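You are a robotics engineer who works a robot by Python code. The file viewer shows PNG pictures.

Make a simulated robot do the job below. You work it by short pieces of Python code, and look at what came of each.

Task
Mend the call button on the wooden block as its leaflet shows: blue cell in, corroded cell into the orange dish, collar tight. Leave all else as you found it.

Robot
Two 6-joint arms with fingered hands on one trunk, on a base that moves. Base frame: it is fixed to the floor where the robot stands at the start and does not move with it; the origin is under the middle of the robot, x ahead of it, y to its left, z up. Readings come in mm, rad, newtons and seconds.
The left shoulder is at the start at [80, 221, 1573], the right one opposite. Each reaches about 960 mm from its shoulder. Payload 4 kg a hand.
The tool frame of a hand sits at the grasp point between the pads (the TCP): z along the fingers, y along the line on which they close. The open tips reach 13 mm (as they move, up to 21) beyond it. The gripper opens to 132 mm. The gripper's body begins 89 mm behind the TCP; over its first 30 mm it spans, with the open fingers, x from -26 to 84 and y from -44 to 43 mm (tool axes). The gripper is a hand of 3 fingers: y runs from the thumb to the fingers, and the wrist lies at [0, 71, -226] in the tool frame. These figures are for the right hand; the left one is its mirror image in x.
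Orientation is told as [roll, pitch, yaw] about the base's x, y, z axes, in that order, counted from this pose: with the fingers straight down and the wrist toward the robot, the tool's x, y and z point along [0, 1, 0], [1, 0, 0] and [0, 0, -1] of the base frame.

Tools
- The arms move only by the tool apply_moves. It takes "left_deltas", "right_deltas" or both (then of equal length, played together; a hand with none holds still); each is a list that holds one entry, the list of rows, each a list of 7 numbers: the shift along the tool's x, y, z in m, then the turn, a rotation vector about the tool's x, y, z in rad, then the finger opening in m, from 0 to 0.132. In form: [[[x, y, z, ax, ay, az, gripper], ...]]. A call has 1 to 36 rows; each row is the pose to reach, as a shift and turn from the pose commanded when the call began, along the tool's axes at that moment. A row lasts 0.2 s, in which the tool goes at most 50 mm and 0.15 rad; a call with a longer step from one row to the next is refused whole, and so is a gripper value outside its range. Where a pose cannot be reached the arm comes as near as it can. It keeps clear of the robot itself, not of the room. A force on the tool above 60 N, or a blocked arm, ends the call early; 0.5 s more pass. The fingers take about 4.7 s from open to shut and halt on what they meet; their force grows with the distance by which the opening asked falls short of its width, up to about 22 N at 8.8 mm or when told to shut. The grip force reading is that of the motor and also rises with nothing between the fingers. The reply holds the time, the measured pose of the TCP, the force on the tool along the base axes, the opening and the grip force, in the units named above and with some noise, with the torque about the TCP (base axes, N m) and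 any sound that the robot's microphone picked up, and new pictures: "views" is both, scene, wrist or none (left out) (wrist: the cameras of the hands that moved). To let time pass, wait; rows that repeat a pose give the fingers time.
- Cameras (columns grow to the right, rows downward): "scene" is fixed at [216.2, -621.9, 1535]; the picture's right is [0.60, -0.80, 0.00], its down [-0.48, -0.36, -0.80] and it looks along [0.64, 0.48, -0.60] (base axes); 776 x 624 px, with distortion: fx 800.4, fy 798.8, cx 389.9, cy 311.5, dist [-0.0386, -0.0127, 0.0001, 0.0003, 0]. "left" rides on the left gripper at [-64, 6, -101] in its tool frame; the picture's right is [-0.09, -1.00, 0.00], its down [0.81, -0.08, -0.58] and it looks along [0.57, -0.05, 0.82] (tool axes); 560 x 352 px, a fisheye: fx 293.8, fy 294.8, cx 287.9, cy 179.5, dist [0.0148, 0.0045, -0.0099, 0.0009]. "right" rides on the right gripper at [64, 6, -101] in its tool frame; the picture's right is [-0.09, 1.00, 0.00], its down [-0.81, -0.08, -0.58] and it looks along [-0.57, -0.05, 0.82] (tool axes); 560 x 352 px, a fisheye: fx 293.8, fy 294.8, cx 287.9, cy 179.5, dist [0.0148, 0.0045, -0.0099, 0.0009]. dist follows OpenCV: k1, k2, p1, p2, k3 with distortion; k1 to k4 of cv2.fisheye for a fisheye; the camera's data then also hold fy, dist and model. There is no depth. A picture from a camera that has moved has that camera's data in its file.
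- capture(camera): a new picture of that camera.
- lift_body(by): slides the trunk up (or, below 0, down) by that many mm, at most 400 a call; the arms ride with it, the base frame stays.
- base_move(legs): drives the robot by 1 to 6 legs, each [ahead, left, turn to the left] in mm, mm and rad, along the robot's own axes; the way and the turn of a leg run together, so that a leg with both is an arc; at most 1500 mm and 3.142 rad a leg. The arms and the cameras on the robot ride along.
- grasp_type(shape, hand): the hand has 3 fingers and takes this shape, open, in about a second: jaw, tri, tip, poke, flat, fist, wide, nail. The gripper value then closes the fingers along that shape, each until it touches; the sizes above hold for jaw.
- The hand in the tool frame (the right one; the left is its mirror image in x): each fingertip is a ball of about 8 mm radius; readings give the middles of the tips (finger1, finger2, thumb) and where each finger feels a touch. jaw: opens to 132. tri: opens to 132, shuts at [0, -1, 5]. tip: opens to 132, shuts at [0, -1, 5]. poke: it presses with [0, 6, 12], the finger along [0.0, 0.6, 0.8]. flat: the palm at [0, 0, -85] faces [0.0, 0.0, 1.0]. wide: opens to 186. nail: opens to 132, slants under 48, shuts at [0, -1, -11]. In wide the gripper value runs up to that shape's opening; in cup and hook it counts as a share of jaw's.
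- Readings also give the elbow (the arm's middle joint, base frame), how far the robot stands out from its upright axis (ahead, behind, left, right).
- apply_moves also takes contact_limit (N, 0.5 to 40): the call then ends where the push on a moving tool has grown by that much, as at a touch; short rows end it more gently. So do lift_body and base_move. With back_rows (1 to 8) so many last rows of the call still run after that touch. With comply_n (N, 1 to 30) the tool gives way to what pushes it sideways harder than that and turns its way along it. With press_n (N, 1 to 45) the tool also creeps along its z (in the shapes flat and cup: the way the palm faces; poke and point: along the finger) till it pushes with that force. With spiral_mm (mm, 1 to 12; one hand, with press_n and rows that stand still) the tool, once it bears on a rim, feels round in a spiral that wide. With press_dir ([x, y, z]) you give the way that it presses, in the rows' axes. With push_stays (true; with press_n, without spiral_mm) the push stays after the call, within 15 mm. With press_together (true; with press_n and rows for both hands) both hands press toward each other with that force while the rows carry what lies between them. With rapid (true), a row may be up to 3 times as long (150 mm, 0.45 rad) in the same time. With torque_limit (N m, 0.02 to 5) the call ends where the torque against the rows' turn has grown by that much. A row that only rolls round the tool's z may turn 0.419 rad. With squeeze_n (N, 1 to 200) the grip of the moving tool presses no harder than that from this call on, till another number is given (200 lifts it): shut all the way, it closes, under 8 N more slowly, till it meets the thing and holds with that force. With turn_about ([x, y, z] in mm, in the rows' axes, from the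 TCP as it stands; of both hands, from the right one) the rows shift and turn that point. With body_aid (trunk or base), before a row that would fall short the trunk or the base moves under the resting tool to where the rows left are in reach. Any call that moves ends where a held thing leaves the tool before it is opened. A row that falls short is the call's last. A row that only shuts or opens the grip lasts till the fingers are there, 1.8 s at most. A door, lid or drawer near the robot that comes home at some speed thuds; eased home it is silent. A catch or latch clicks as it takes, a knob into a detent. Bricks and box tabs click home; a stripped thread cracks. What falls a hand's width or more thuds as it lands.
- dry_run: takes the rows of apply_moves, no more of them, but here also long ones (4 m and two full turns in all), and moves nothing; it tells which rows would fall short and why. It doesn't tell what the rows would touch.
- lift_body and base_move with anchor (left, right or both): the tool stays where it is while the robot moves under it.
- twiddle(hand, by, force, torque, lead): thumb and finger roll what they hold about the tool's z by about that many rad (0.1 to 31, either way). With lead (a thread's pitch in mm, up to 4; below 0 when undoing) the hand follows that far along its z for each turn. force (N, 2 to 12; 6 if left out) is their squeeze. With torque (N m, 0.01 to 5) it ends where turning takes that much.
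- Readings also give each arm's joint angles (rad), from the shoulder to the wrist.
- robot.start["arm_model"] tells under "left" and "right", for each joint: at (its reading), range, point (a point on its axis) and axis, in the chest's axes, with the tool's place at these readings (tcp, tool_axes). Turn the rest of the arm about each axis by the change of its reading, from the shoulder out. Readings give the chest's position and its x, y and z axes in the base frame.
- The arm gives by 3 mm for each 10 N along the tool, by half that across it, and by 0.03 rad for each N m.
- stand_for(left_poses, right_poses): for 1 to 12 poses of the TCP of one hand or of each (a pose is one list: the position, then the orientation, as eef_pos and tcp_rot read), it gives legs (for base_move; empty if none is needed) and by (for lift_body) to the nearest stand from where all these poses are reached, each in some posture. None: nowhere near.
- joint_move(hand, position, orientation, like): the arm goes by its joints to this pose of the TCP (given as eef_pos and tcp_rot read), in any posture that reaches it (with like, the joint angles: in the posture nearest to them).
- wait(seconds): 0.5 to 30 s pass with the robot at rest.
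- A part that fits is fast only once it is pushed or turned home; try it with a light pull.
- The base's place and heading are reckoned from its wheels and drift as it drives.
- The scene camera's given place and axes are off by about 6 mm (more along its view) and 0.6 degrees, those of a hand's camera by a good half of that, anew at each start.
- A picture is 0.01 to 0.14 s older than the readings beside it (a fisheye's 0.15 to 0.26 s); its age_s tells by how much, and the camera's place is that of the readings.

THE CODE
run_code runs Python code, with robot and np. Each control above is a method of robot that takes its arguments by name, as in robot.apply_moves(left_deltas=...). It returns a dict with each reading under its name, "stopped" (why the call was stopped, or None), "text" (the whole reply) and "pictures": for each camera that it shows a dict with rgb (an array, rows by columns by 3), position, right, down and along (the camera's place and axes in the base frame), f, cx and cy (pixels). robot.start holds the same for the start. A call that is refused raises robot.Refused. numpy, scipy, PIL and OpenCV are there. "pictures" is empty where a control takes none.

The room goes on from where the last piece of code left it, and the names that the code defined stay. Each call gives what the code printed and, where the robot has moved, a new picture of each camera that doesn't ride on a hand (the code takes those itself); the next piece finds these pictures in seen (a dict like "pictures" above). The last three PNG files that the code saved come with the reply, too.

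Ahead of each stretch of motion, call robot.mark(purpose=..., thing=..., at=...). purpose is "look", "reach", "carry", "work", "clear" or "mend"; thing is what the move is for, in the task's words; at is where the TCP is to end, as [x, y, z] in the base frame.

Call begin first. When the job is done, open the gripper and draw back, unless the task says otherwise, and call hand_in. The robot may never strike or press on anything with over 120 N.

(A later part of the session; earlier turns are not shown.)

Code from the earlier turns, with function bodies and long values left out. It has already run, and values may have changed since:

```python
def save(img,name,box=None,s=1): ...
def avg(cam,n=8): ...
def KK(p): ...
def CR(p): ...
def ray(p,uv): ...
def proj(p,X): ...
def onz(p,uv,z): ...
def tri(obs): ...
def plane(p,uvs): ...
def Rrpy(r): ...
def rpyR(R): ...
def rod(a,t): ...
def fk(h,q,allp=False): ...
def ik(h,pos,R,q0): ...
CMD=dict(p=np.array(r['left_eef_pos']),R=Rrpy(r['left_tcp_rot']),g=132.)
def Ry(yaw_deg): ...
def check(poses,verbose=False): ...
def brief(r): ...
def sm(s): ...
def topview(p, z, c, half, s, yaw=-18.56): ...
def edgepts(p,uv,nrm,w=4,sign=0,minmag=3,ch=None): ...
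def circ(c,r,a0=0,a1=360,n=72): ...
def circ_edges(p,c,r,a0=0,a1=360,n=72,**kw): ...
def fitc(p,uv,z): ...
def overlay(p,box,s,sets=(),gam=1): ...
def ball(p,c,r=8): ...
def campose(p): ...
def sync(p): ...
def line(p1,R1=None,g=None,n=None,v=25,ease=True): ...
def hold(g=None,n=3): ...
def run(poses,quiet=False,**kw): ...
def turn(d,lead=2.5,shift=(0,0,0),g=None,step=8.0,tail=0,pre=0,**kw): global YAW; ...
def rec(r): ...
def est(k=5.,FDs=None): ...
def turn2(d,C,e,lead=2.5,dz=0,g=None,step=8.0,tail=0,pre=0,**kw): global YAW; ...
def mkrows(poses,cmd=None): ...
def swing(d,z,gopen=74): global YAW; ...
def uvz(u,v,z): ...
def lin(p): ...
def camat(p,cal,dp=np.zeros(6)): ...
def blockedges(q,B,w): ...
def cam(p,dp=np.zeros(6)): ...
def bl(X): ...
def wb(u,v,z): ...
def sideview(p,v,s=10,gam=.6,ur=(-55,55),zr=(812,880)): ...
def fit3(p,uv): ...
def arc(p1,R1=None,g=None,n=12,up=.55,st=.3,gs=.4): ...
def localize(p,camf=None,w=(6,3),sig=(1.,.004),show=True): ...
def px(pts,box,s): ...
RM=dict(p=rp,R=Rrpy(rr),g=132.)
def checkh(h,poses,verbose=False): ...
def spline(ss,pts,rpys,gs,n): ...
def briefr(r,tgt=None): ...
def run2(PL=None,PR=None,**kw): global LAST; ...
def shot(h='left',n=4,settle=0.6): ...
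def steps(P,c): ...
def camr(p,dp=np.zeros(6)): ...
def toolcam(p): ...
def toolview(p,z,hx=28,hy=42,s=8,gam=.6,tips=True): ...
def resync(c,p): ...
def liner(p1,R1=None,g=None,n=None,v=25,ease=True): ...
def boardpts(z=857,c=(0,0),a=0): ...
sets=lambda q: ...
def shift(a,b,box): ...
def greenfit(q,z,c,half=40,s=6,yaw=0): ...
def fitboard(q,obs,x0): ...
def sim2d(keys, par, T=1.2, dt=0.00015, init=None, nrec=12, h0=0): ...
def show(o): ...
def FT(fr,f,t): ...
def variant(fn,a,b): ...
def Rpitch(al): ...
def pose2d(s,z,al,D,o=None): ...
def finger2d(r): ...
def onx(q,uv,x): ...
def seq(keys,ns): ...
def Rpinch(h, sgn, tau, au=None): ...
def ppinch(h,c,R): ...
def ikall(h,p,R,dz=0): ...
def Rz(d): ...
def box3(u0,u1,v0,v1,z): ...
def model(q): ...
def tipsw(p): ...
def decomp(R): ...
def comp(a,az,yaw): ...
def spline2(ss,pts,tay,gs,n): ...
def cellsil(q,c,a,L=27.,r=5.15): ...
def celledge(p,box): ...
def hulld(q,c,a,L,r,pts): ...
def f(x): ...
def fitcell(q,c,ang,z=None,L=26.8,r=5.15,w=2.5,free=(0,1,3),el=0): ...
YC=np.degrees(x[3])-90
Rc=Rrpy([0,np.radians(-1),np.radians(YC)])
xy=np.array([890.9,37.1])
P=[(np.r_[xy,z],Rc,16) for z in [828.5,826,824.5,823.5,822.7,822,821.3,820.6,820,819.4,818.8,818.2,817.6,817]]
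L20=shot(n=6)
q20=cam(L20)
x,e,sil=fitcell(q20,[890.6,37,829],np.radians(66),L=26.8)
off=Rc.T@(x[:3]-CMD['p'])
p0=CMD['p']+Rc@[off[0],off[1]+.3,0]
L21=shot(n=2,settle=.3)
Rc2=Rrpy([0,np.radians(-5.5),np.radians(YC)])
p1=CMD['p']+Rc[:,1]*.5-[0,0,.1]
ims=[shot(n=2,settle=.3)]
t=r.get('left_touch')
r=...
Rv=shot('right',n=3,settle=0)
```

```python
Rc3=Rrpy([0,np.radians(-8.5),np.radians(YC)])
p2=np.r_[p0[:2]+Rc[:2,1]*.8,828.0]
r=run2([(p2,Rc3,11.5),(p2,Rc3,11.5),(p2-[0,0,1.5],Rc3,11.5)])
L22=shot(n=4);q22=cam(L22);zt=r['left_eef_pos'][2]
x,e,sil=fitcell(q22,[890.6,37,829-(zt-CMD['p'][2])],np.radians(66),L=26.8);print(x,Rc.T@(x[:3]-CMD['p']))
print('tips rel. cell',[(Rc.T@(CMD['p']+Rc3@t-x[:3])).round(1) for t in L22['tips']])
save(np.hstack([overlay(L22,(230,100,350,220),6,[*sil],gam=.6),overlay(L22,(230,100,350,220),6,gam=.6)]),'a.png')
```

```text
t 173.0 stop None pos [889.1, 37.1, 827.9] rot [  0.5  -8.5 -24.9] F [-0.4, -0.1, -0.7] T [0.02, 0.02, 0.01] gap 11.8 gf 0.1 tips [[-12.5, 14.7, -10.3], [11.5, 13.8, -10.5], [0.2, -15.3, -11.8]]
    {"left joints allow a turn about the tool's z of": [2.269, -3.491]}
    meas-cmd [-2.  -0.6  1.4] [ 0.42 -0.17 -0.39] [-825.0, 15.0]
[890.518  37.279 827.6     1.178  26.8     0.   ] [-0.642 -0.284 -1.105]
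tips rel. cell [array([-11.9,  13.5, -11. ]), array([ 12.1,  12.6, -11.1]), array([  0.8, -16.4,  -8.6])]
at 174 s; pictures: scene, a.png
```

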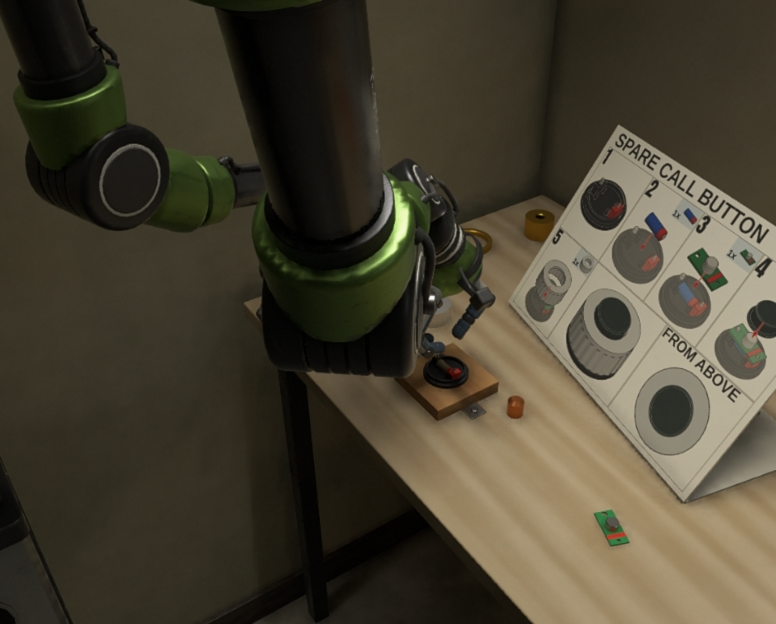

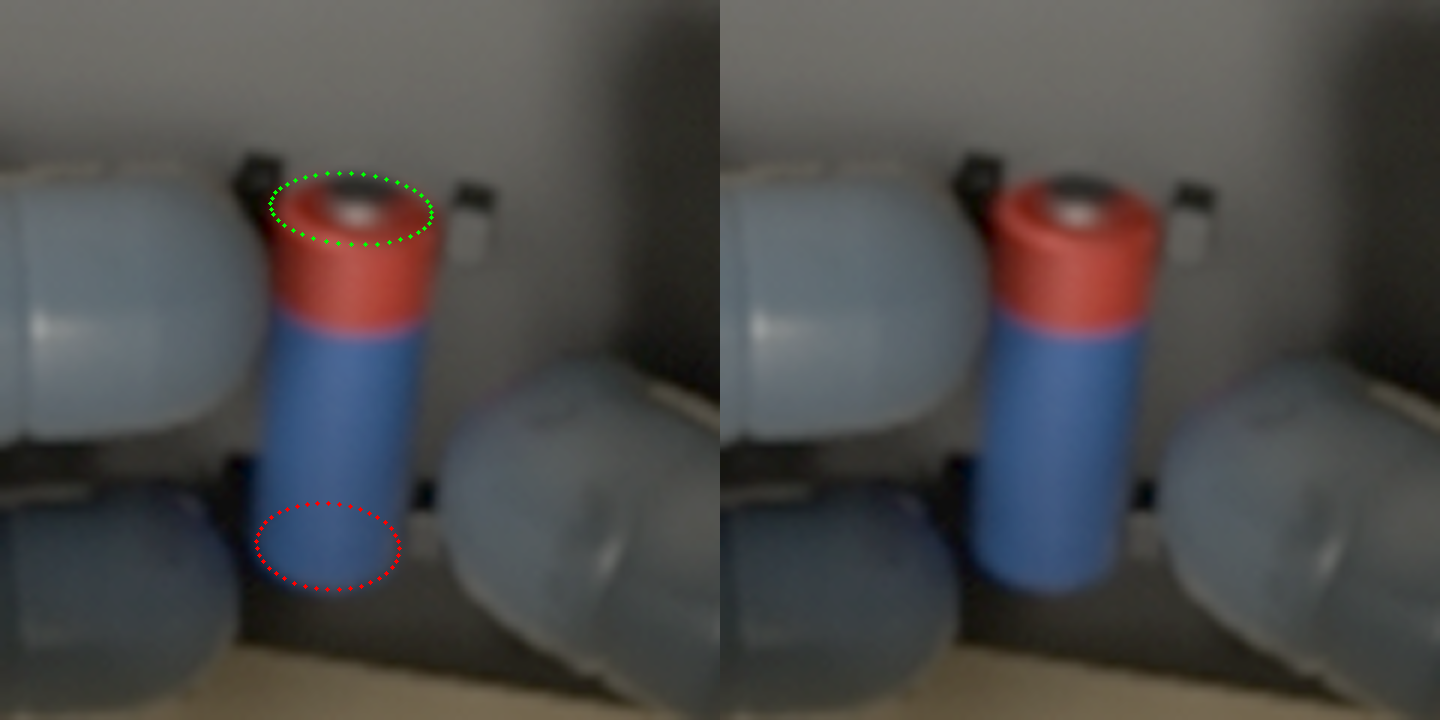

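```python
def pressrun(h,poses,**kw):
    c=CMD if h=='left' else RM;dn=(c['R'].T@[0,0,-1.]).round(4).tolist()
    r=run2(poses if h=='left' else None,poses if h=='right' else None,press_dir=dn,**kw)
    c.update(p=np.r_[poses[-1][0][:2],r[h+'_eef_pos'][2]],R=poses[-1][1]);return r
p3=CMD['p']-Rc[:,1]*.9-Rc[:,0]*.3;p3[2]=CMD['p'][2]-2
r=pressrun('left',[(p3,Rc3,11.5)]*4,press_n=1.5)
L23=shot(n=2,settle=.3)
p4=CMD['p']+Rc[:,1]*1.8;p4[2]=CMD['p'][2]
r=pressrun('left',[(CMD['p'],Rc3,0),((CMD['p']+p4)/2,Rc3,0),(p4,Rc3,0),(p4,Rc3,0)],press_n=1.5,squeeze_n=4)
L24=shot(n=2,settle=.3)
save(np.hstack([overlay(p,(235,105,345,220),5,gam=.55) for p in (L23,L24)]),'a.png')
Rv=shot('right',n=2,settle=0);save(overlay(Rv,(330,265,440,335),9,gam=.5),'b.png')
```

```text
t 175.5 stop None pos [888.1, 37.8, 824.5] rot [  0.3  -8.5 -24.9] F [0.0, -1.2, 1.0] T [-0.02, -0.01, 0.03] gap 12.0 gf 0.0 tips [[-11.6, 12.6, -10.0], [11.5, 13.8, -10.5], [0.2, -15.3, -11.8]]
    {'left_mean force': [0.19, -0.15, 0.9], 'left_touch': [[-13.1, 8.5, -3.2], None, [-5.4, -13.0, -1.1]], "left joints allow a turn about the tool's z of": [2.269, -3.491]}
    meas-cmd [-2. -0.  0.] [ 0.32 -0.12 -0.41] [-825.0, 15.0]
t 177.2 stop None pos [890.2, 36.2, 825.1] rot [  0.3  -8.5 -24.9] F [-0.2, 0.2, 2.1] T [0.01, 0.0, -0.02] gap 3.9 gf 3.9 tips [[-12.0, 9.2, -10.5], [12.3, 10.3, -11.3], [0.3, -9.4, -12.6]]
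    {'left_touch': [[-10.5, 4.1, -5.0], [9.8, 4.1, -4.5], [0.8, -3.8, -7.9]], "left joints allow a turn about the tool's z of": [2.269, -3.491]}
    meas-cmd [-1.6 -0.9  0.6] [ 0.32 -0.12 -0.41] [-825.0, 15.0]
at 177 s; pictures: scene, a.png, b.png
```

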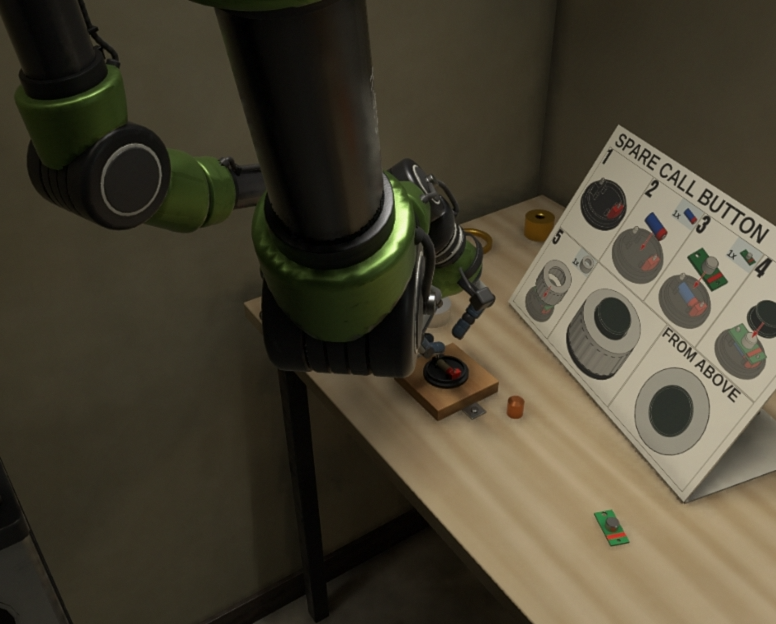

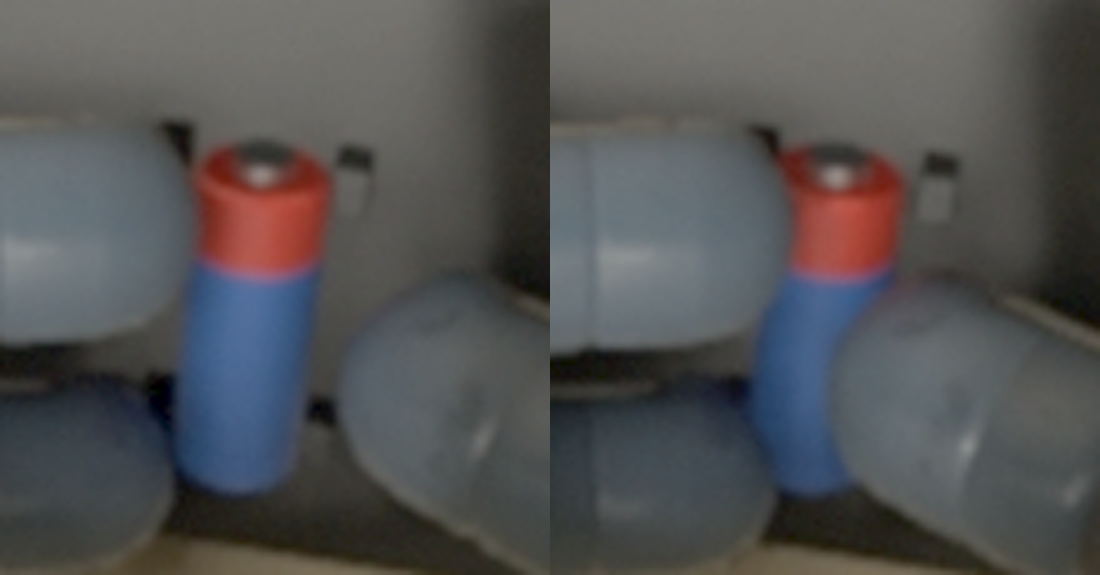

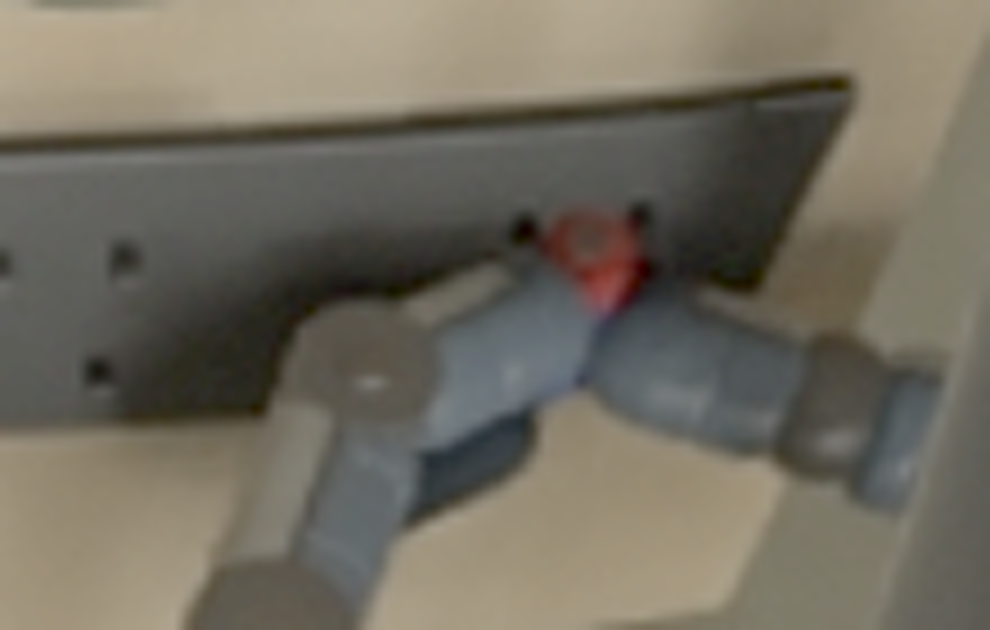

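```python
p5=CMD['p'].copy();ims=[L24]
r=run2([(p5+[0,0,z],Rc3,0) for z in (2.5,5.5)])
ims.append(shot(n=1,settle=.3))
r=robot.wait(seconds=1);LAST=r;brief(r);ims.append(shot(n=2,settle=0))
bx=(278,135,300,165);print(shift(ims[0],ims[1],bx),shift(ims[1],ims[2],bx))
save(np.hstack([overlay(p,(235,105,345,220),4,gam=.55) for p in ims]),'a.png')
Rv=shot('right',n=2,settle=0);save(overlay(Rv,(330,265,440,335),9,gam=.5),'b.png')
```

```text
t 178.2 stop stopped in row 2 (left hand): the held thing left the tool; the commanded pose is now the measured one pos [889.8, 36.9, 830.1] rot [  0.3  -8.5 -24.9] F [-0.1, 0.4, 0.9] T [0.01, 0.0, -0.02] gap 2.1 gf 0.0 tips [[-11.8, 8.9, -12.9], [12.4, 8.0, -12.0], [0.1, -6.8, -13.9]]
    {'left_touch': [None, None, [-1.9, -5.3, -3.5]], "left joints allow a turn about the tool's z of": [2.269, -3.491], 'stopped in row 2 (left hand)': 'the held thing left the tool; the commanded pose is now the measured one'}
    meas-cmd [-2.  -0.2 -0.5] [ 0.32 -0.12 -0.41] [-825.0, 15.0]
t 179.4 stop None pos [889.9, 36.9, 830.2] rot [  0.5  -8.5 -24.9] F [-0.5, 0.6, -0.1] T [0.01, 0.02, 0.02] gap 0.3 gf 4.1 tips [[-12.3, 4.9, -12.4], [12.4, 5.5, -12.2], [0.5, -6.5, -12.5]]
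    {'left_mean force': [-0.38, -0.02, 0.27]}
Traceback (most recent call last):
  File "code77", line 6, in <module>
    bx=(278,135,300,165);print(shift(ims[0],ims[1],bx),shift(ims[1],ims[2],bx))
                               ~~~~~^^^^^^^^^^^^^^^^^^
  File "code43", line 6, in shift
    c,W=cv2.findTransformECC(T,Bm,W,cv2.MOTION_TRANSLATION,(3,100,1e-6),None,1);return (W[:,2]-box[:2]).round(2),round(c,3)
        ~~~~~~~~~~~~~~~~~~~~^^^^^^^^^^^^^^^^^^^^^^^^^^^^^^^^^^^^^^^^^^^^^^^^^^^
cv2.error: OpenCV(4.12.0) /io/opencv/modules/video/src/ecc.cpp:589: error: (-7:Iterations do not converge) The algorithm stopped before its convergence. The correlation is going to be minimized. Images may be uncorrelated or non-overlapped in function 'findTransformECC'
at 179 s; pictures: scene
```

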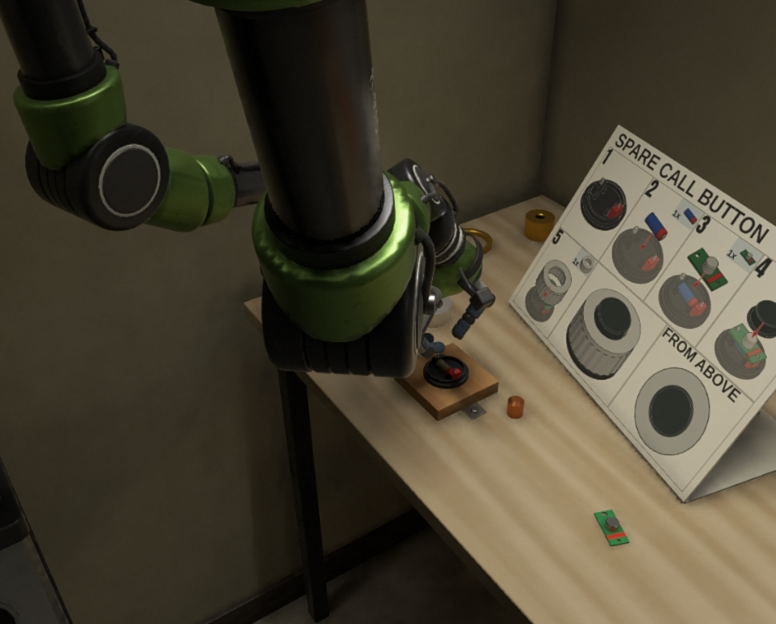

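```python
save(np.hstack([overlay(p,(235,105,345,220),4,gam=.55) for p in ims]),'a.png')
Rv=shot('right',n=4,settle=0);save(overlay(Rv,(330,265,440,335),9,gam=.5),'b.png')
```

```text
at 179 s; pictures: a.png, b.png
```

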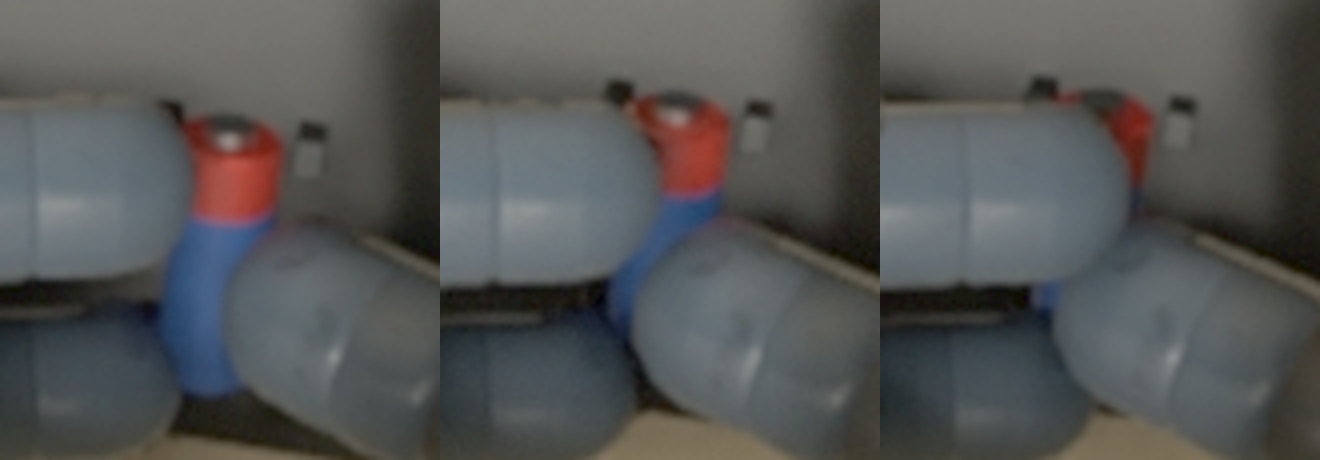

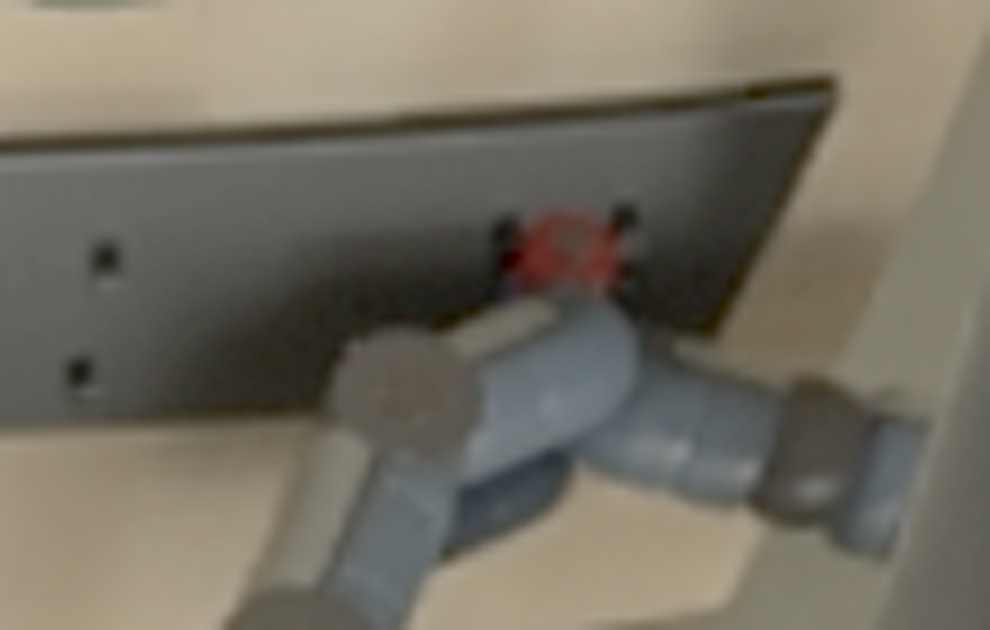

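```python
robot.mark(purpose='mend',thing='blue cell, lower grip with the pads',at=[891,37,838])
CMD.update(p=np.r_[p5[:2],830.1],R=Rc3)
Rc0=Rrpy([0,np.radians(-.5),np.radians(YC+1)]);xy=np.array([890.6,37.6])
r=run2([(np.r_[xy,840],Rc3,14),(np.r_[xy,852],Rrpy([0,np.radians(-4),np.radians(YC+1)]),14)])
r=robot.grasp_type(shape='jaw',hand='left');CMD['g']=132.;LAST=r
r=run2(hold(14,1)+[(np.r_[xy,846],Rc0,14),(np.r_[xy,842],Rc0,14),(np.r_[xy,842],Rc0,14)])
L25=shot(n=4);q25=cam(L25);zt=r['left_eef_pos'][2]
x,e,sil=fitcell(q25,[890.6,37,829-(zt-CMD['p'][2])],np.radians(66),L=26.8);print(x,np.degrees(x[3]),Rc0.T@(x[:3]-CMD['p']))
print('tips rel. cell',[(Rc0.T@(CMD['p']+Rc0@t-x[:3])).round(1) for t in L25['tips']])
save(np.hstack([overlay(L25,(230,90,350,210),6,[*sil],gam=.6),overlay(L25,(230,90,350,210),6,gam=.6)]),'a.png')
Rv=shot('right',n=4,settle=0);save(overlay(Rv,(330,265,440,335),9,gam=.5),'b.png');briefr(r)
```

```text
t 180.4 stop None pos [889.0, 37.8, 851.8] rot [  0.5  -4.2 -23.8] F [0.4, 0.5, 0.8] T [-0.02, 0.0, -0.03] gap 13.5 gf 0.2 tips [[-11.7, 14.9, -10.7], [12.0, 14.9, -11.3], [0.0, -15.2, -12.5]]
    {"left joints allow a turn about the tool's z of": [2.443, -3.491]}
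    meas-cmd [-1.6  0.2 -0.2] [ 0.4  -0.37 -0.34] [-825.0, 15.0]
t 184.4 stop None pos [888.5, 37.1, 841.7] rot [  0.5  -0.6 -23.8] F [0.0, -0.3, 0.7] T [-0.01, 0.01, -0.01] gap 15.1 gf 0.0 tips [[-12.2, 14.9, 4.8], [12.0, 15.2, 5.5], [-0.3, -15.5, 3.9]]
    {"left joints allow a turn about the tool's z of": [2.618, -3.491]}
    meas-cmd [-2.1 -0.5 -0.3] [ 0.37 -0.3  -0.37] [-825.0, 15.0]
[891.317  36.467 829.3     1.156  26.8     0.   ] 66.25299038546521 [-0.755  0.998 12.709]
tips rel. cell [array([-11.4,  13.9,  -7.9]), array([12.8, 14.2, -7.2]), array([  0.5, -16.5,  -8.8])]
R t 184.4 stop None pos [900.4, -192.0, 889.9] rot [  0.3  -0.2 160.8] F [-0.4, -0.2, -0.2] T [0.01, -0.01, -0.01] gap 23.8 gf 0.0 tips [[11.7, 19.0, -11.1], [-12.3, 19.4, -10.6], [0.7, -20.4, -11.8]] trunk [-825.0, 15.0]
at 184 s; pictures: scene, a.png, b.png
```

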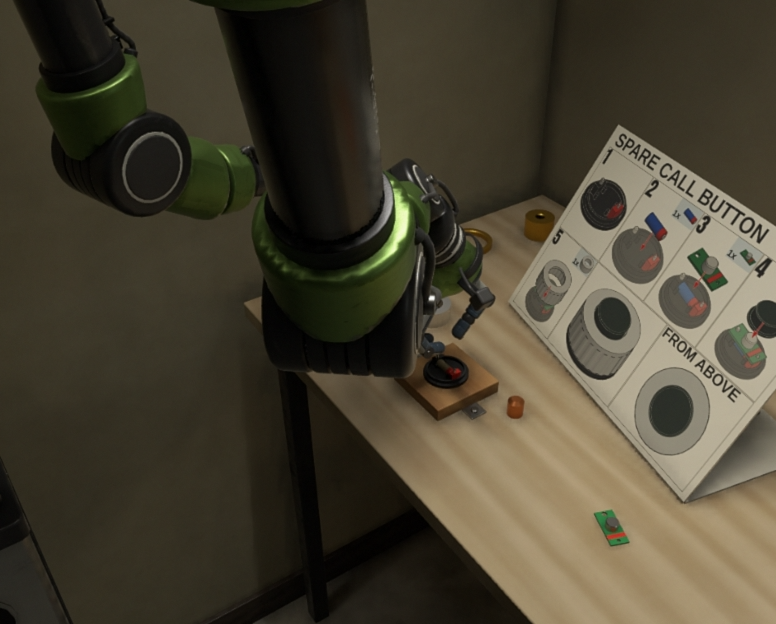

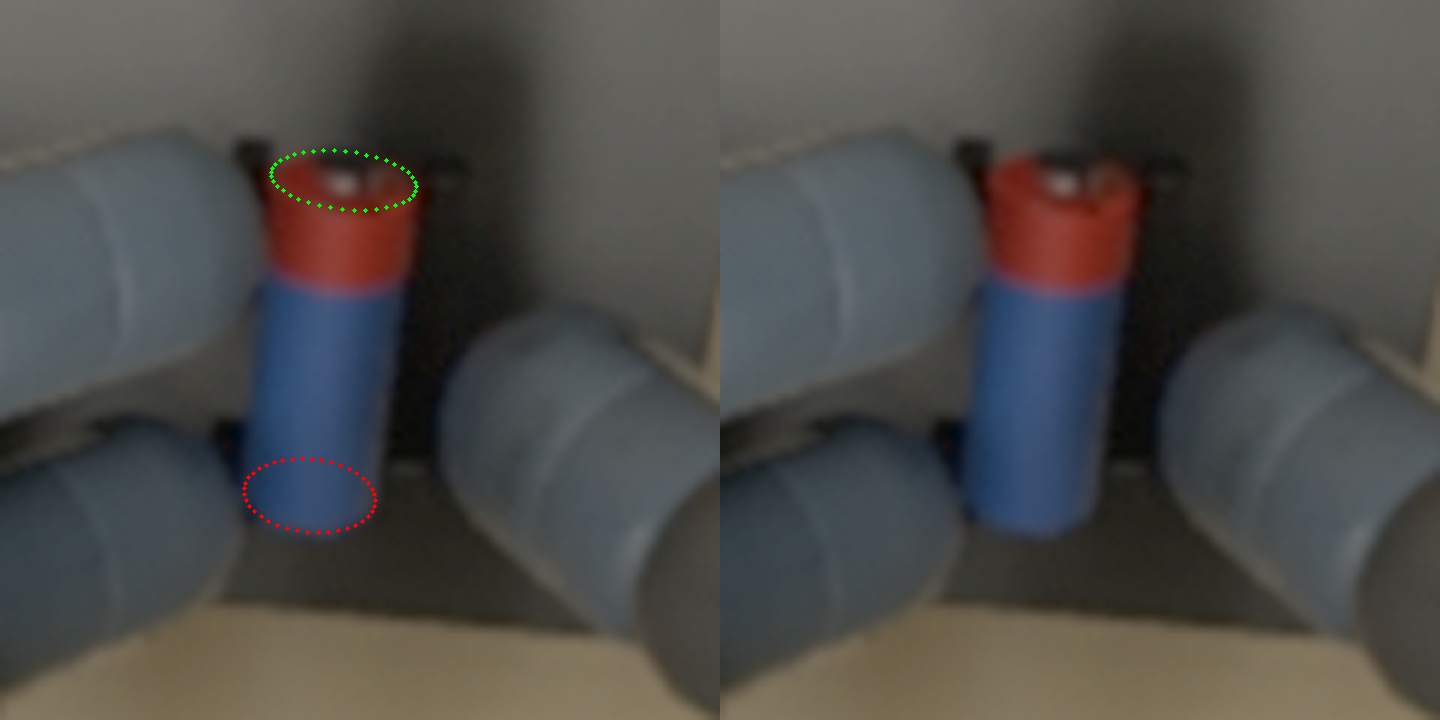

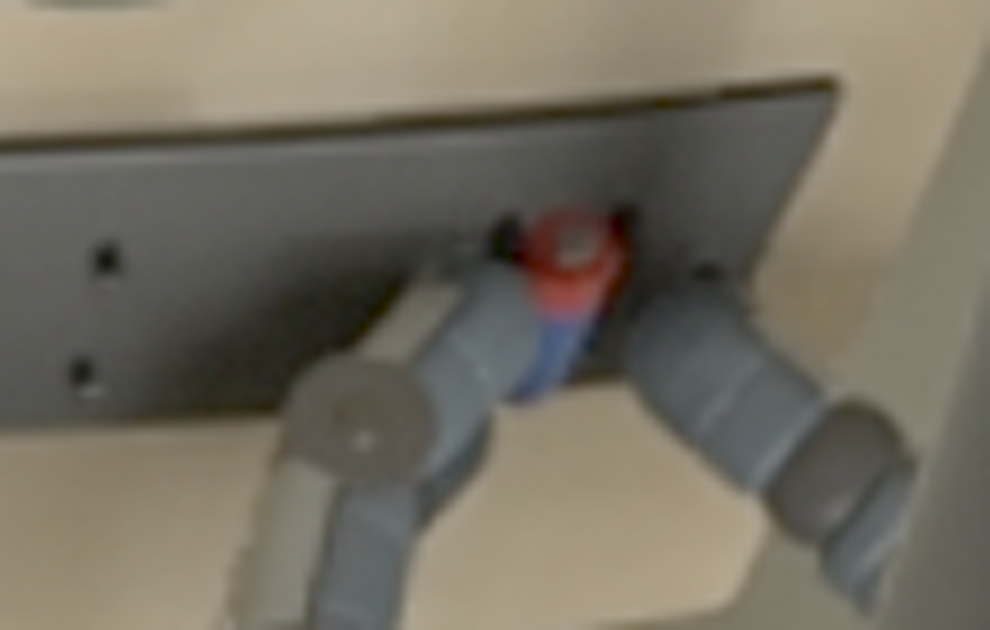

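```python
_shift=shift
def shift(a,b,bx):
    try: return _shift(a,b,bx)
    except Exception: return None
p3=CMD['p']+Rc0@[-.7,1.3,0];p3[2]=839.8
r=pressrun('left',[(p3,Rc0,14)]*3,press_n=2)
r=pressrun('left',hold(4,4),press_n=2,squeeze_n=1.5)
ims=[shot(n=1,settle=.2)];t=r.get('left_touch')
if t and all(t):
    p5=CMD['p'].copy()
    r=run2([(p5+[0,0,z],Rc0,4) for z in (2.5,5.5)])
    ims.append(shot(n=1,settle=.2))
    if not r['stopped']: r=robot.wait(seconds=1);LAST=r;brief(r)
    ims.append(shot(n=1,settle=0))
    bx=(278,122,300,150);print(shift(ims[0],ims[1],bx),shift(ims[1],ims[2],bx))
save(np.hstack([overlay(p,(235,95,345,210),4,gam=.55) for p in ims]),'a.png')
Rv=shot('right',n=2,settle=0);save(overlay(Rv,(330,265,440,335),9,gam=.5),'b.png')
```

```text
t 185.3 stop None pos [889.3, 36.8, 839.3] rot [  0.5  -0.6 -23.8] F [-0.9, 1.0, 1.4] T [0.01, -0.01, 0.0] gap 15.2 gf 0.1 tips [[-12.2, 14.9, 4.8], [12.0, 15.2, 5.5], [-0.3, -15.5, 3.9]]
    {'left_mean force': [0.5, -0.05, 0.73], 'left_touch': [None, None, [-4.1, -16.7, 14.1]], "left joints allow a turn about the tool's z of": [2.618, -3.491]}
    meas-cmd [-2.2  0.4 -0.5] [ 0.37 -0.3  -0.37] [-825.0, 15.0]
t 186.4 stop None pos [889.1, 36.7, 839.2] rot [  0.5  -0.6 -23.8] F [-0.1, 0.6, 2.0] T [0.0, -0.01, 0.02] gap 9.2 gf 1.6 tips [[-12.2, 12.7, 5.4], [11.4, 12.6, 5.0], [0.5, -13.5, 3.9]]
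    {'left_mean force': [0.4, -0.18, 2.09], 'left_touch': [[-12.6, 7.5, 9.7], [11.8, 7.1, 10.1], [-2.7, -9.8, 11.3]], "left joints allow a turn about the tool's z of": [2.618, -3.491]}
    meas-cmd [-2.4  0.3 -0.1] [ 0.37 -0.3  -0.37] [-825.0, 15.0]
t 187.3 stop stopped in row 2 (left hand): the held thing left the tool; the commanded pose is now the measured one pos [889.3, 36.1, 841.9] rot [  0.5  -0.6 -23.8] F [-0.4, 0.0, -0.2] T [-0.04, -0.01, 0.02] gap 8.2 gf 1.5 tips [[-12.2, 12.7, 5.4], [12.1, 10.9, 5.8], [-0.5, -12.3, 4.3]]
    {"left joints allow a turn about the tool's z of": [2.618, -3.491], 'stopped in row 2 (left hand)': 'the held thing left the tool; the commanded pose is now the measured one'}
    meas-cmd [-2.2 -0.3 -2.8] [ 0.37 -0.3  -0.37] [-825.0, 15.0]
(array([ 0.64, -4.41]), 0.873) (array([-0.01, -0.02]), 0.988)
at 187 s; pictures: scene, a.png, b.png
```

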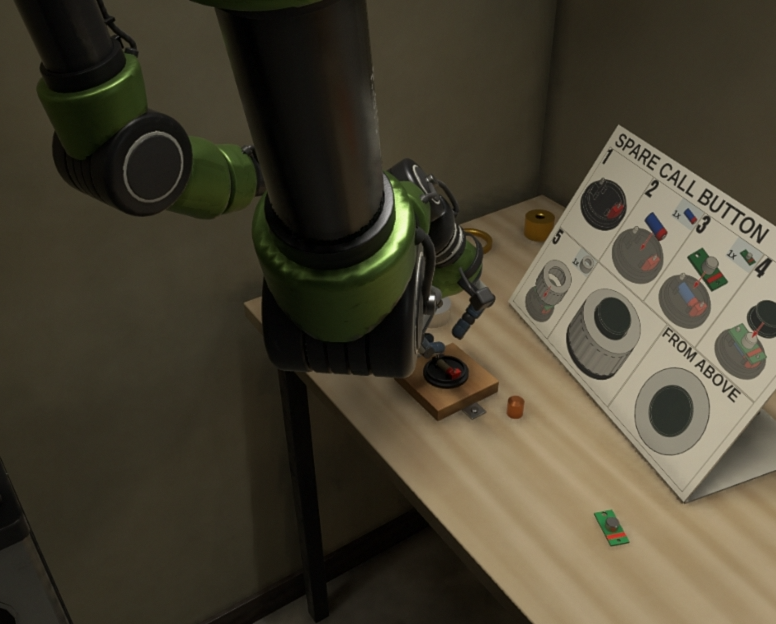

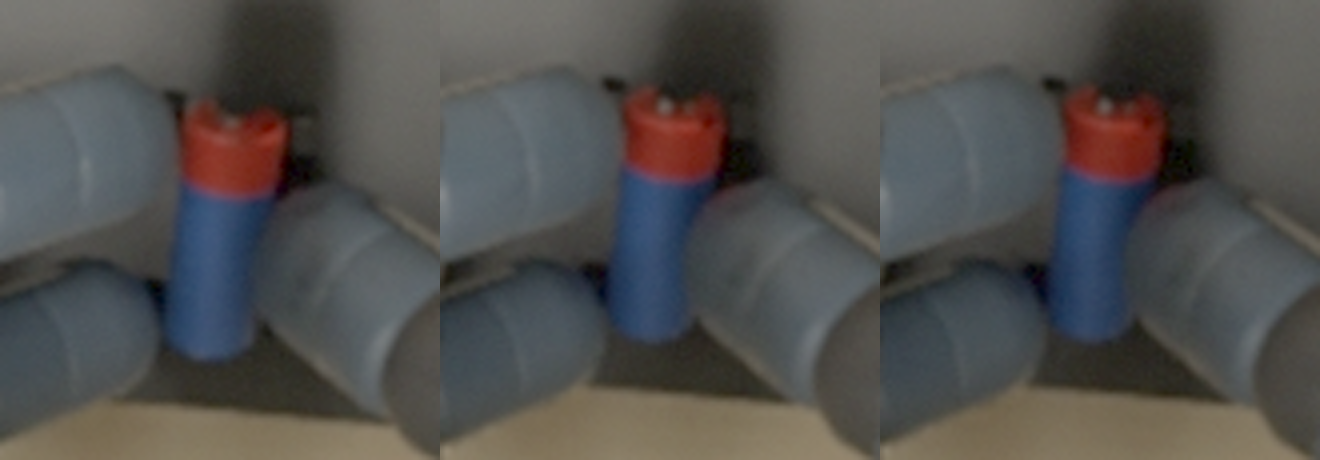

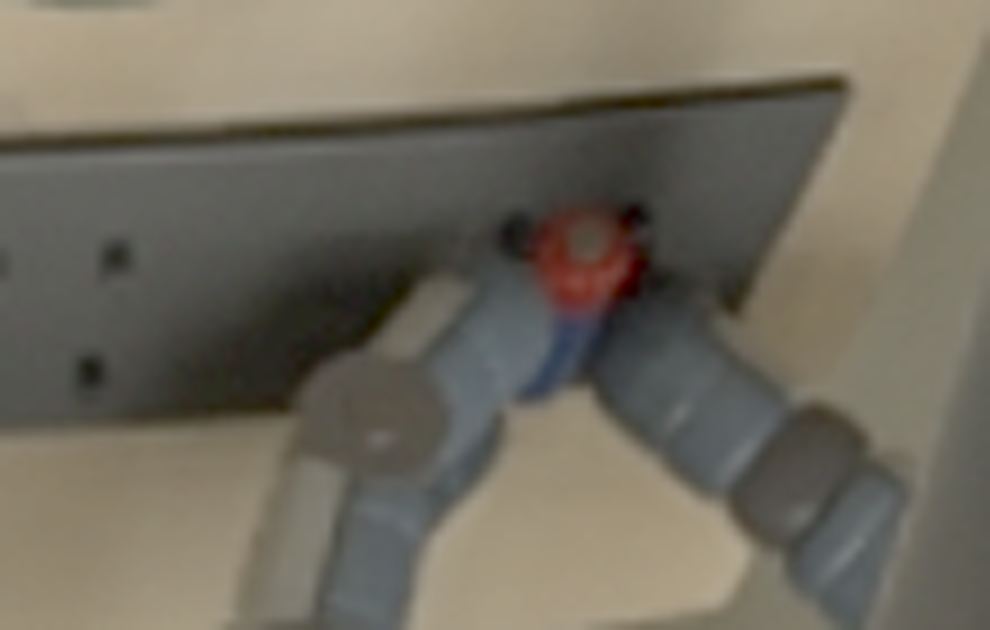

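```python
robot.mark(purpose='work',thing='blue cell, slide it along its rest',at=[889,31,841])
CMD.update(p=np.r_[p5[:2],841.9],R=Rc0);pa=CMD['p']-[0,0,.8];ax=Rc0[:,0]
r=run2([(pa,Rc0,4)]*2+[(pa-ax*s,Rc0,4) for s in (2,4,6,6)],squeeze_n=2.5)
L26=shot(n=3,settle=.3)
save(np.hstack([overlay(p,(235,95,345,210),5,gam=.5) for p in (ims[-1],L26)]),'a.png')
```

```text
t 188.7 stop None pos [886.8, 30.8, 842.4] rot [  0.5  -0.6 -23.8] F [0.4, -0.1, -0.1] T [-0.04, 0.01, 0.01] gap 5.8 gf 0.0 tips [[-12.3, 10.0, 5.6], [12.2, 9.6, 5.1], [-0.5, -12.3, 4.3]]
    {"left joints allow a turn about the tool's z of": [2.618, -3.491]}
    meas-cmd [-2.3 -0.1  1.3] [ 0.37 -0.3  -0.43] [-825.0, 15.0]
at 189 s; pictures: scene, a.png
```

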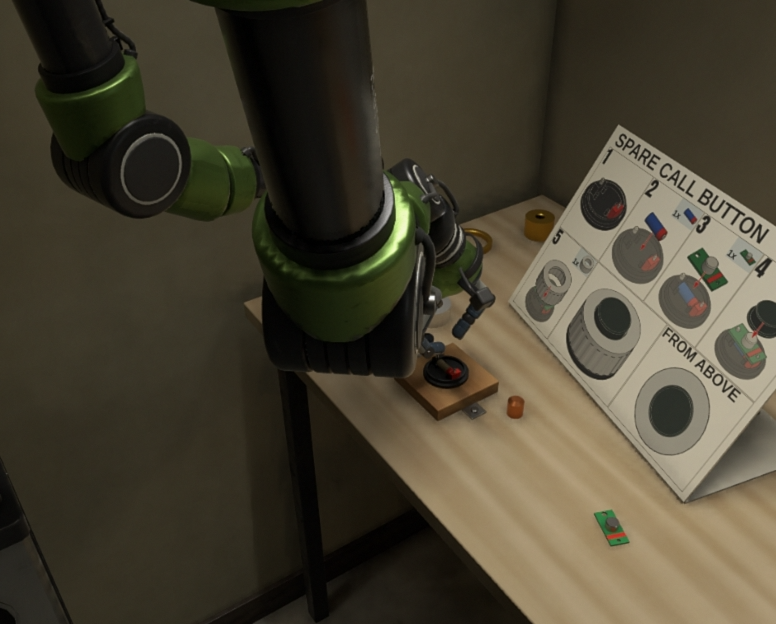

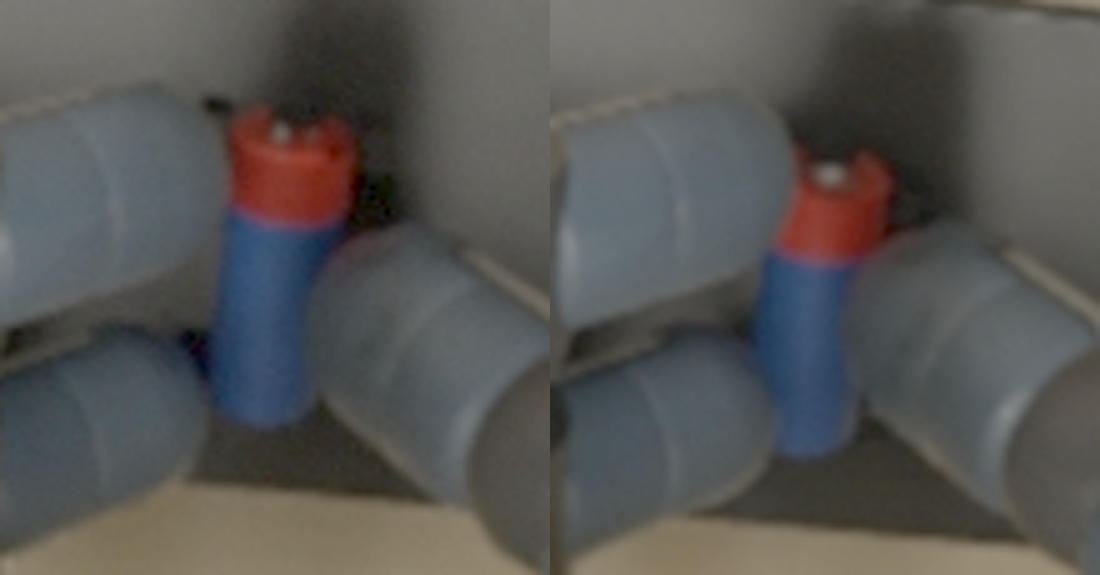

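```python
def cellrel(p,r):
    q=cam(p);zt=r['left_eef_pos'][2]
    best=None
    for dx in (-3,0,3,6):
        x,e,sil=fitcell(q,np.r_[(p['cp']+ax*dx)[:2],829-(zt-p['cp'][2])],np.radians(66),L=26.8)
        a=np.array([np.cos(x[3]),np.sin(x[3]),0]);sc=(abs(hulld(q,x[:3],a,26.8,5.15,e))<.7).sum()
        if best is None or sc>best[0]: best=(sc,x,sil)
    sc,x,sil=best;print('cell',x[:3],np.degrees(x[3]).round(1),'in tool',p['cR'].T@(x[:3]-p['cp']),'moved',(x[:2]-[891.3,36.5])@ax[:2])
    return x,sil
x,sil=cellrel(L26,r);need=6+(x[:2]-[891.3,36.5])@ax[:2]
pa=CMD['p']-[0,0,1.2]
r=pressrun('left',[(pa,Rc0,4)]*2+[(pa-ax*need*s,Rc0,4) for s in (.35,.7,1,1)],press_n=1.5)
L27=shot(n=3,settle=.3);x,sil2=cellrel(L27,r)
save(np.hstack([overlay(L26,(235,95,345,210),5,sil,gam=.5),overlay(L27,(235,95,345,210),5,sil2,gam=.5)]),'a.png')
```

```text
cell [889.78   34.681 827.7  ] 66.5 in tool [ 3.695 -1.01  13.392] moved -2.2735059750374513
t 190.3 stop None pos [885.1, 27.5, 840.3] rot [  0.5  -0.6 -23.8] F [-0.7, 0.0, 0.3] T [0.04, 0.01, -0.01] gap 6.4 gf 2.4 tips [[-12.3, 10.0, 5.6], [12.2, 9.6, 5.1], [-0.8, -10.5, 2.9]]
    {'left_touch': [[-7.5, 5.2, 9.0], [11.2, 3.8, 8.4], [-1.1, -6.3, 8.8]], "left joints allow a turn about the tool's z of": [2.618, -3.491]}
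    meas-cmd [-2.6 -0.   0.4] [ 0.37 -0.3  -0.37] [-825.0, 15.0]
cell [888.851  32.314 829.   ] 68.9 in tool [ 4.881 -0.904 11.293] moved -4.814554687148099
at 190 s; pictures: scene, a.png
```

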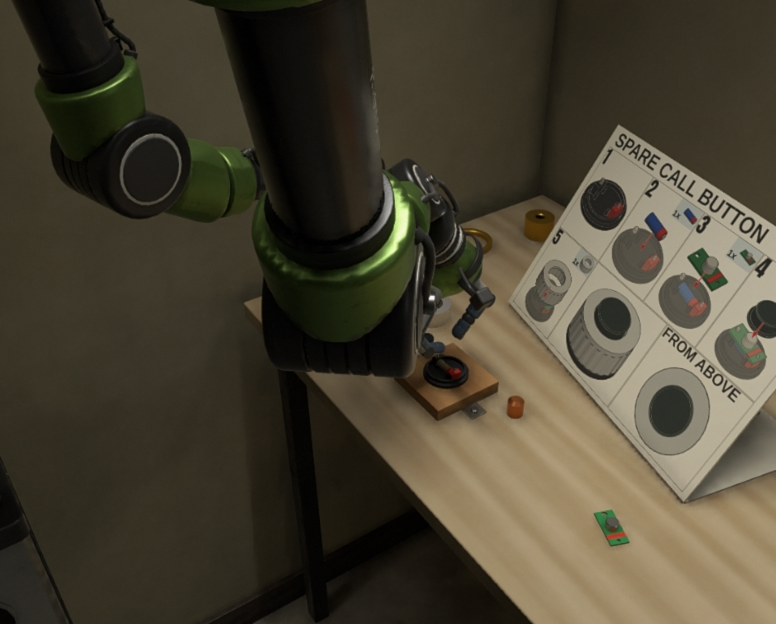

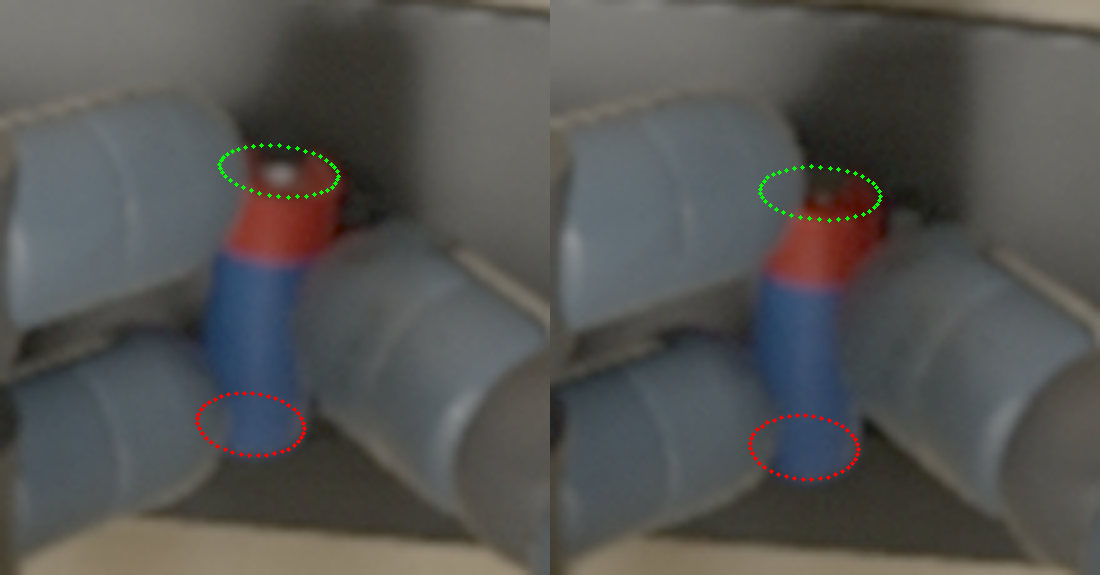

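```python
robot.mark(purpose='reach',thing='blue cell',at=[889,32,839])
pa=CMD['p'].copy();pb=pa+ax*4.4-Rc0[:,1]*.5
r=run2([(pa,Rc0,14),(pb,Rc0,14)])
r=pressrun('left',[(pb-[0,0,1],Rc0,14)]*3,press_n=2)
L28=shot(n=2,settle=.2);x,sil=cellrel(L28,r)
r=pressrun('left',hold(3,4),press_n=2,squeeze_n=2)
ims=[shot(n=1,settle=.2)];t=r.get('left_touch')
if t and all(t):
    p5=CMD['p'].copy()
    r=run2([(p5+[0,0,z],Rc0,3) for z in (2.5,5.5)])
    ims.append(shot(n=1,settle=.2))
    if not r['stopped']: r=robot.wait(seconds=1);LAST=r;brief(r)
    ims.append(shot(n=1,settle=0))
    bx=(278,122,300,150);print(shift(ims[0],ims[1],bx),shift(ims[1],ims[2],bx))
save(np.hstack([overlay(p,(235,95,345,210),3,gam=.55) for p in [L28]+ims]),'a.png')
Rv=shot('right',n=2,settle=0);save(overlay(Rv,(330,265,440,335),9,gam=.5),'b.png')
```

```text
t 191.8 stop None pos [887.0, 32.4, 840.3] rot [  0.4  -0.6 -23.8] F [0.3, 0.0, 0.0] T [0.02, 0.02, -0.03] gap 13.6 gf 0.1 tips [[-12.0, 15.2, 4.7], [12.6, 15.1, 4.6], [0.1, -15.7, 4.1]]
    {"left joints allow a turn about the tool's z of": [2.618, -3.491]}
    meas-cmd [-1.9  0.6  0. ] [ 0.32 -0.28 -0.43] [-825.0, 15.0]
t 192.6 stop None pos [886.7, 30.6, 838.0] rot [  0.5  -0.6 -23.8] F [-0.1, 0.1, 2.4] T [0.04, 0.04, -0.02] gap 13.9 gf 0.1 tips [[-12.0, 15.2, 4.7], [12.6, 15.1, 4.6], [0.1, -15.7, 4.1]]
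    {'left_mean force': [-0.49, 0.18, 1.67], 'left_touch': [None, None, [-4.2, -17.1, 14.7]], "left joints allow a turn about the tool's z of": [2.618, -3.491]}
    meas-cmd [-2.2 -1.2 -1.3] [ 0.37 -0.3  -0.37] [-825.0, 15.0]
cell [888.821  31.814 829.   ] 68.5 in tool [ 0.01  -0.213  8.998] moved -5.284802543228527
t 194.3 stop stopped in row 4 (left hand): the held thing left the tool; the commanded pose is now the measured one pos [886.7, 30.5, 837.6] rot [  0.5  -0.6 -23.8] F [0.4, -0.4, 0.5] T [0.0, 0.01, 0.0] gap 10.2 gf 1.8 tips [[-12.3, 13.3, 4.4], [11.6, 12.9, 6.0], [0.7, -12.2, 4.0]]
    {'left_mean force': [0.68, 0.05, 1.72], 'left_touch': [[-10.2, 7.9, 8.5], [12.5, 6.9, 9.5], [-0.5, -5.1, 7.3]], "left joints allow a turn about the tool's z of": [2.618, -3.491], 'stopped in row 4 (left hand)': 'the held thing left the tool; the commanded pose is now the measured one'}
    meas-cmd [-2.2 -1.3 -0.4] [ 0.37 -0.3  -0.37] [-825.0, 15.0]
t 195.6 stop None pos [886.8, 30.6, 844.6] rot [  0.5  -0.6 -23.8] F [-0.3, 0.5, -0.5] T [0.0, 0.02, 0.02] gap 9.6 gf 1.4 tips [[-12.1, 11.5, 4.8], [12.7, 12.6, 4.9], [0.3, -11.6, 2.5]]
    {"left joints allow a turn about the tool's z of": [2.618, -3.491]}
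    meas-cmd [-2.1 -1.2  1.5] [ 0.37 -0.3  -0.37] [-825.0, 15.0]
t 196.7 stop None pos [887.0, 30.6, 844.7] rot [  0.5  -0.6 -23.8] F [0.3, -0.6, 0.4] T [0.0, 0.02, 0.01] gap 3.2 gf 0.1 tips [[-11.4, 8.4, 5.4], [11.9, 8.6, 5.6], [0.1, -9.8, 4.2]]
    {'left_mean force': [-0.21, -0.22, -0.08]}
(array([ 1.45, -5.88]), 0.898) (array([ 7.49, -6.25]), 0.526)
at 197 s; pictures: scene, a.png, b.png
```

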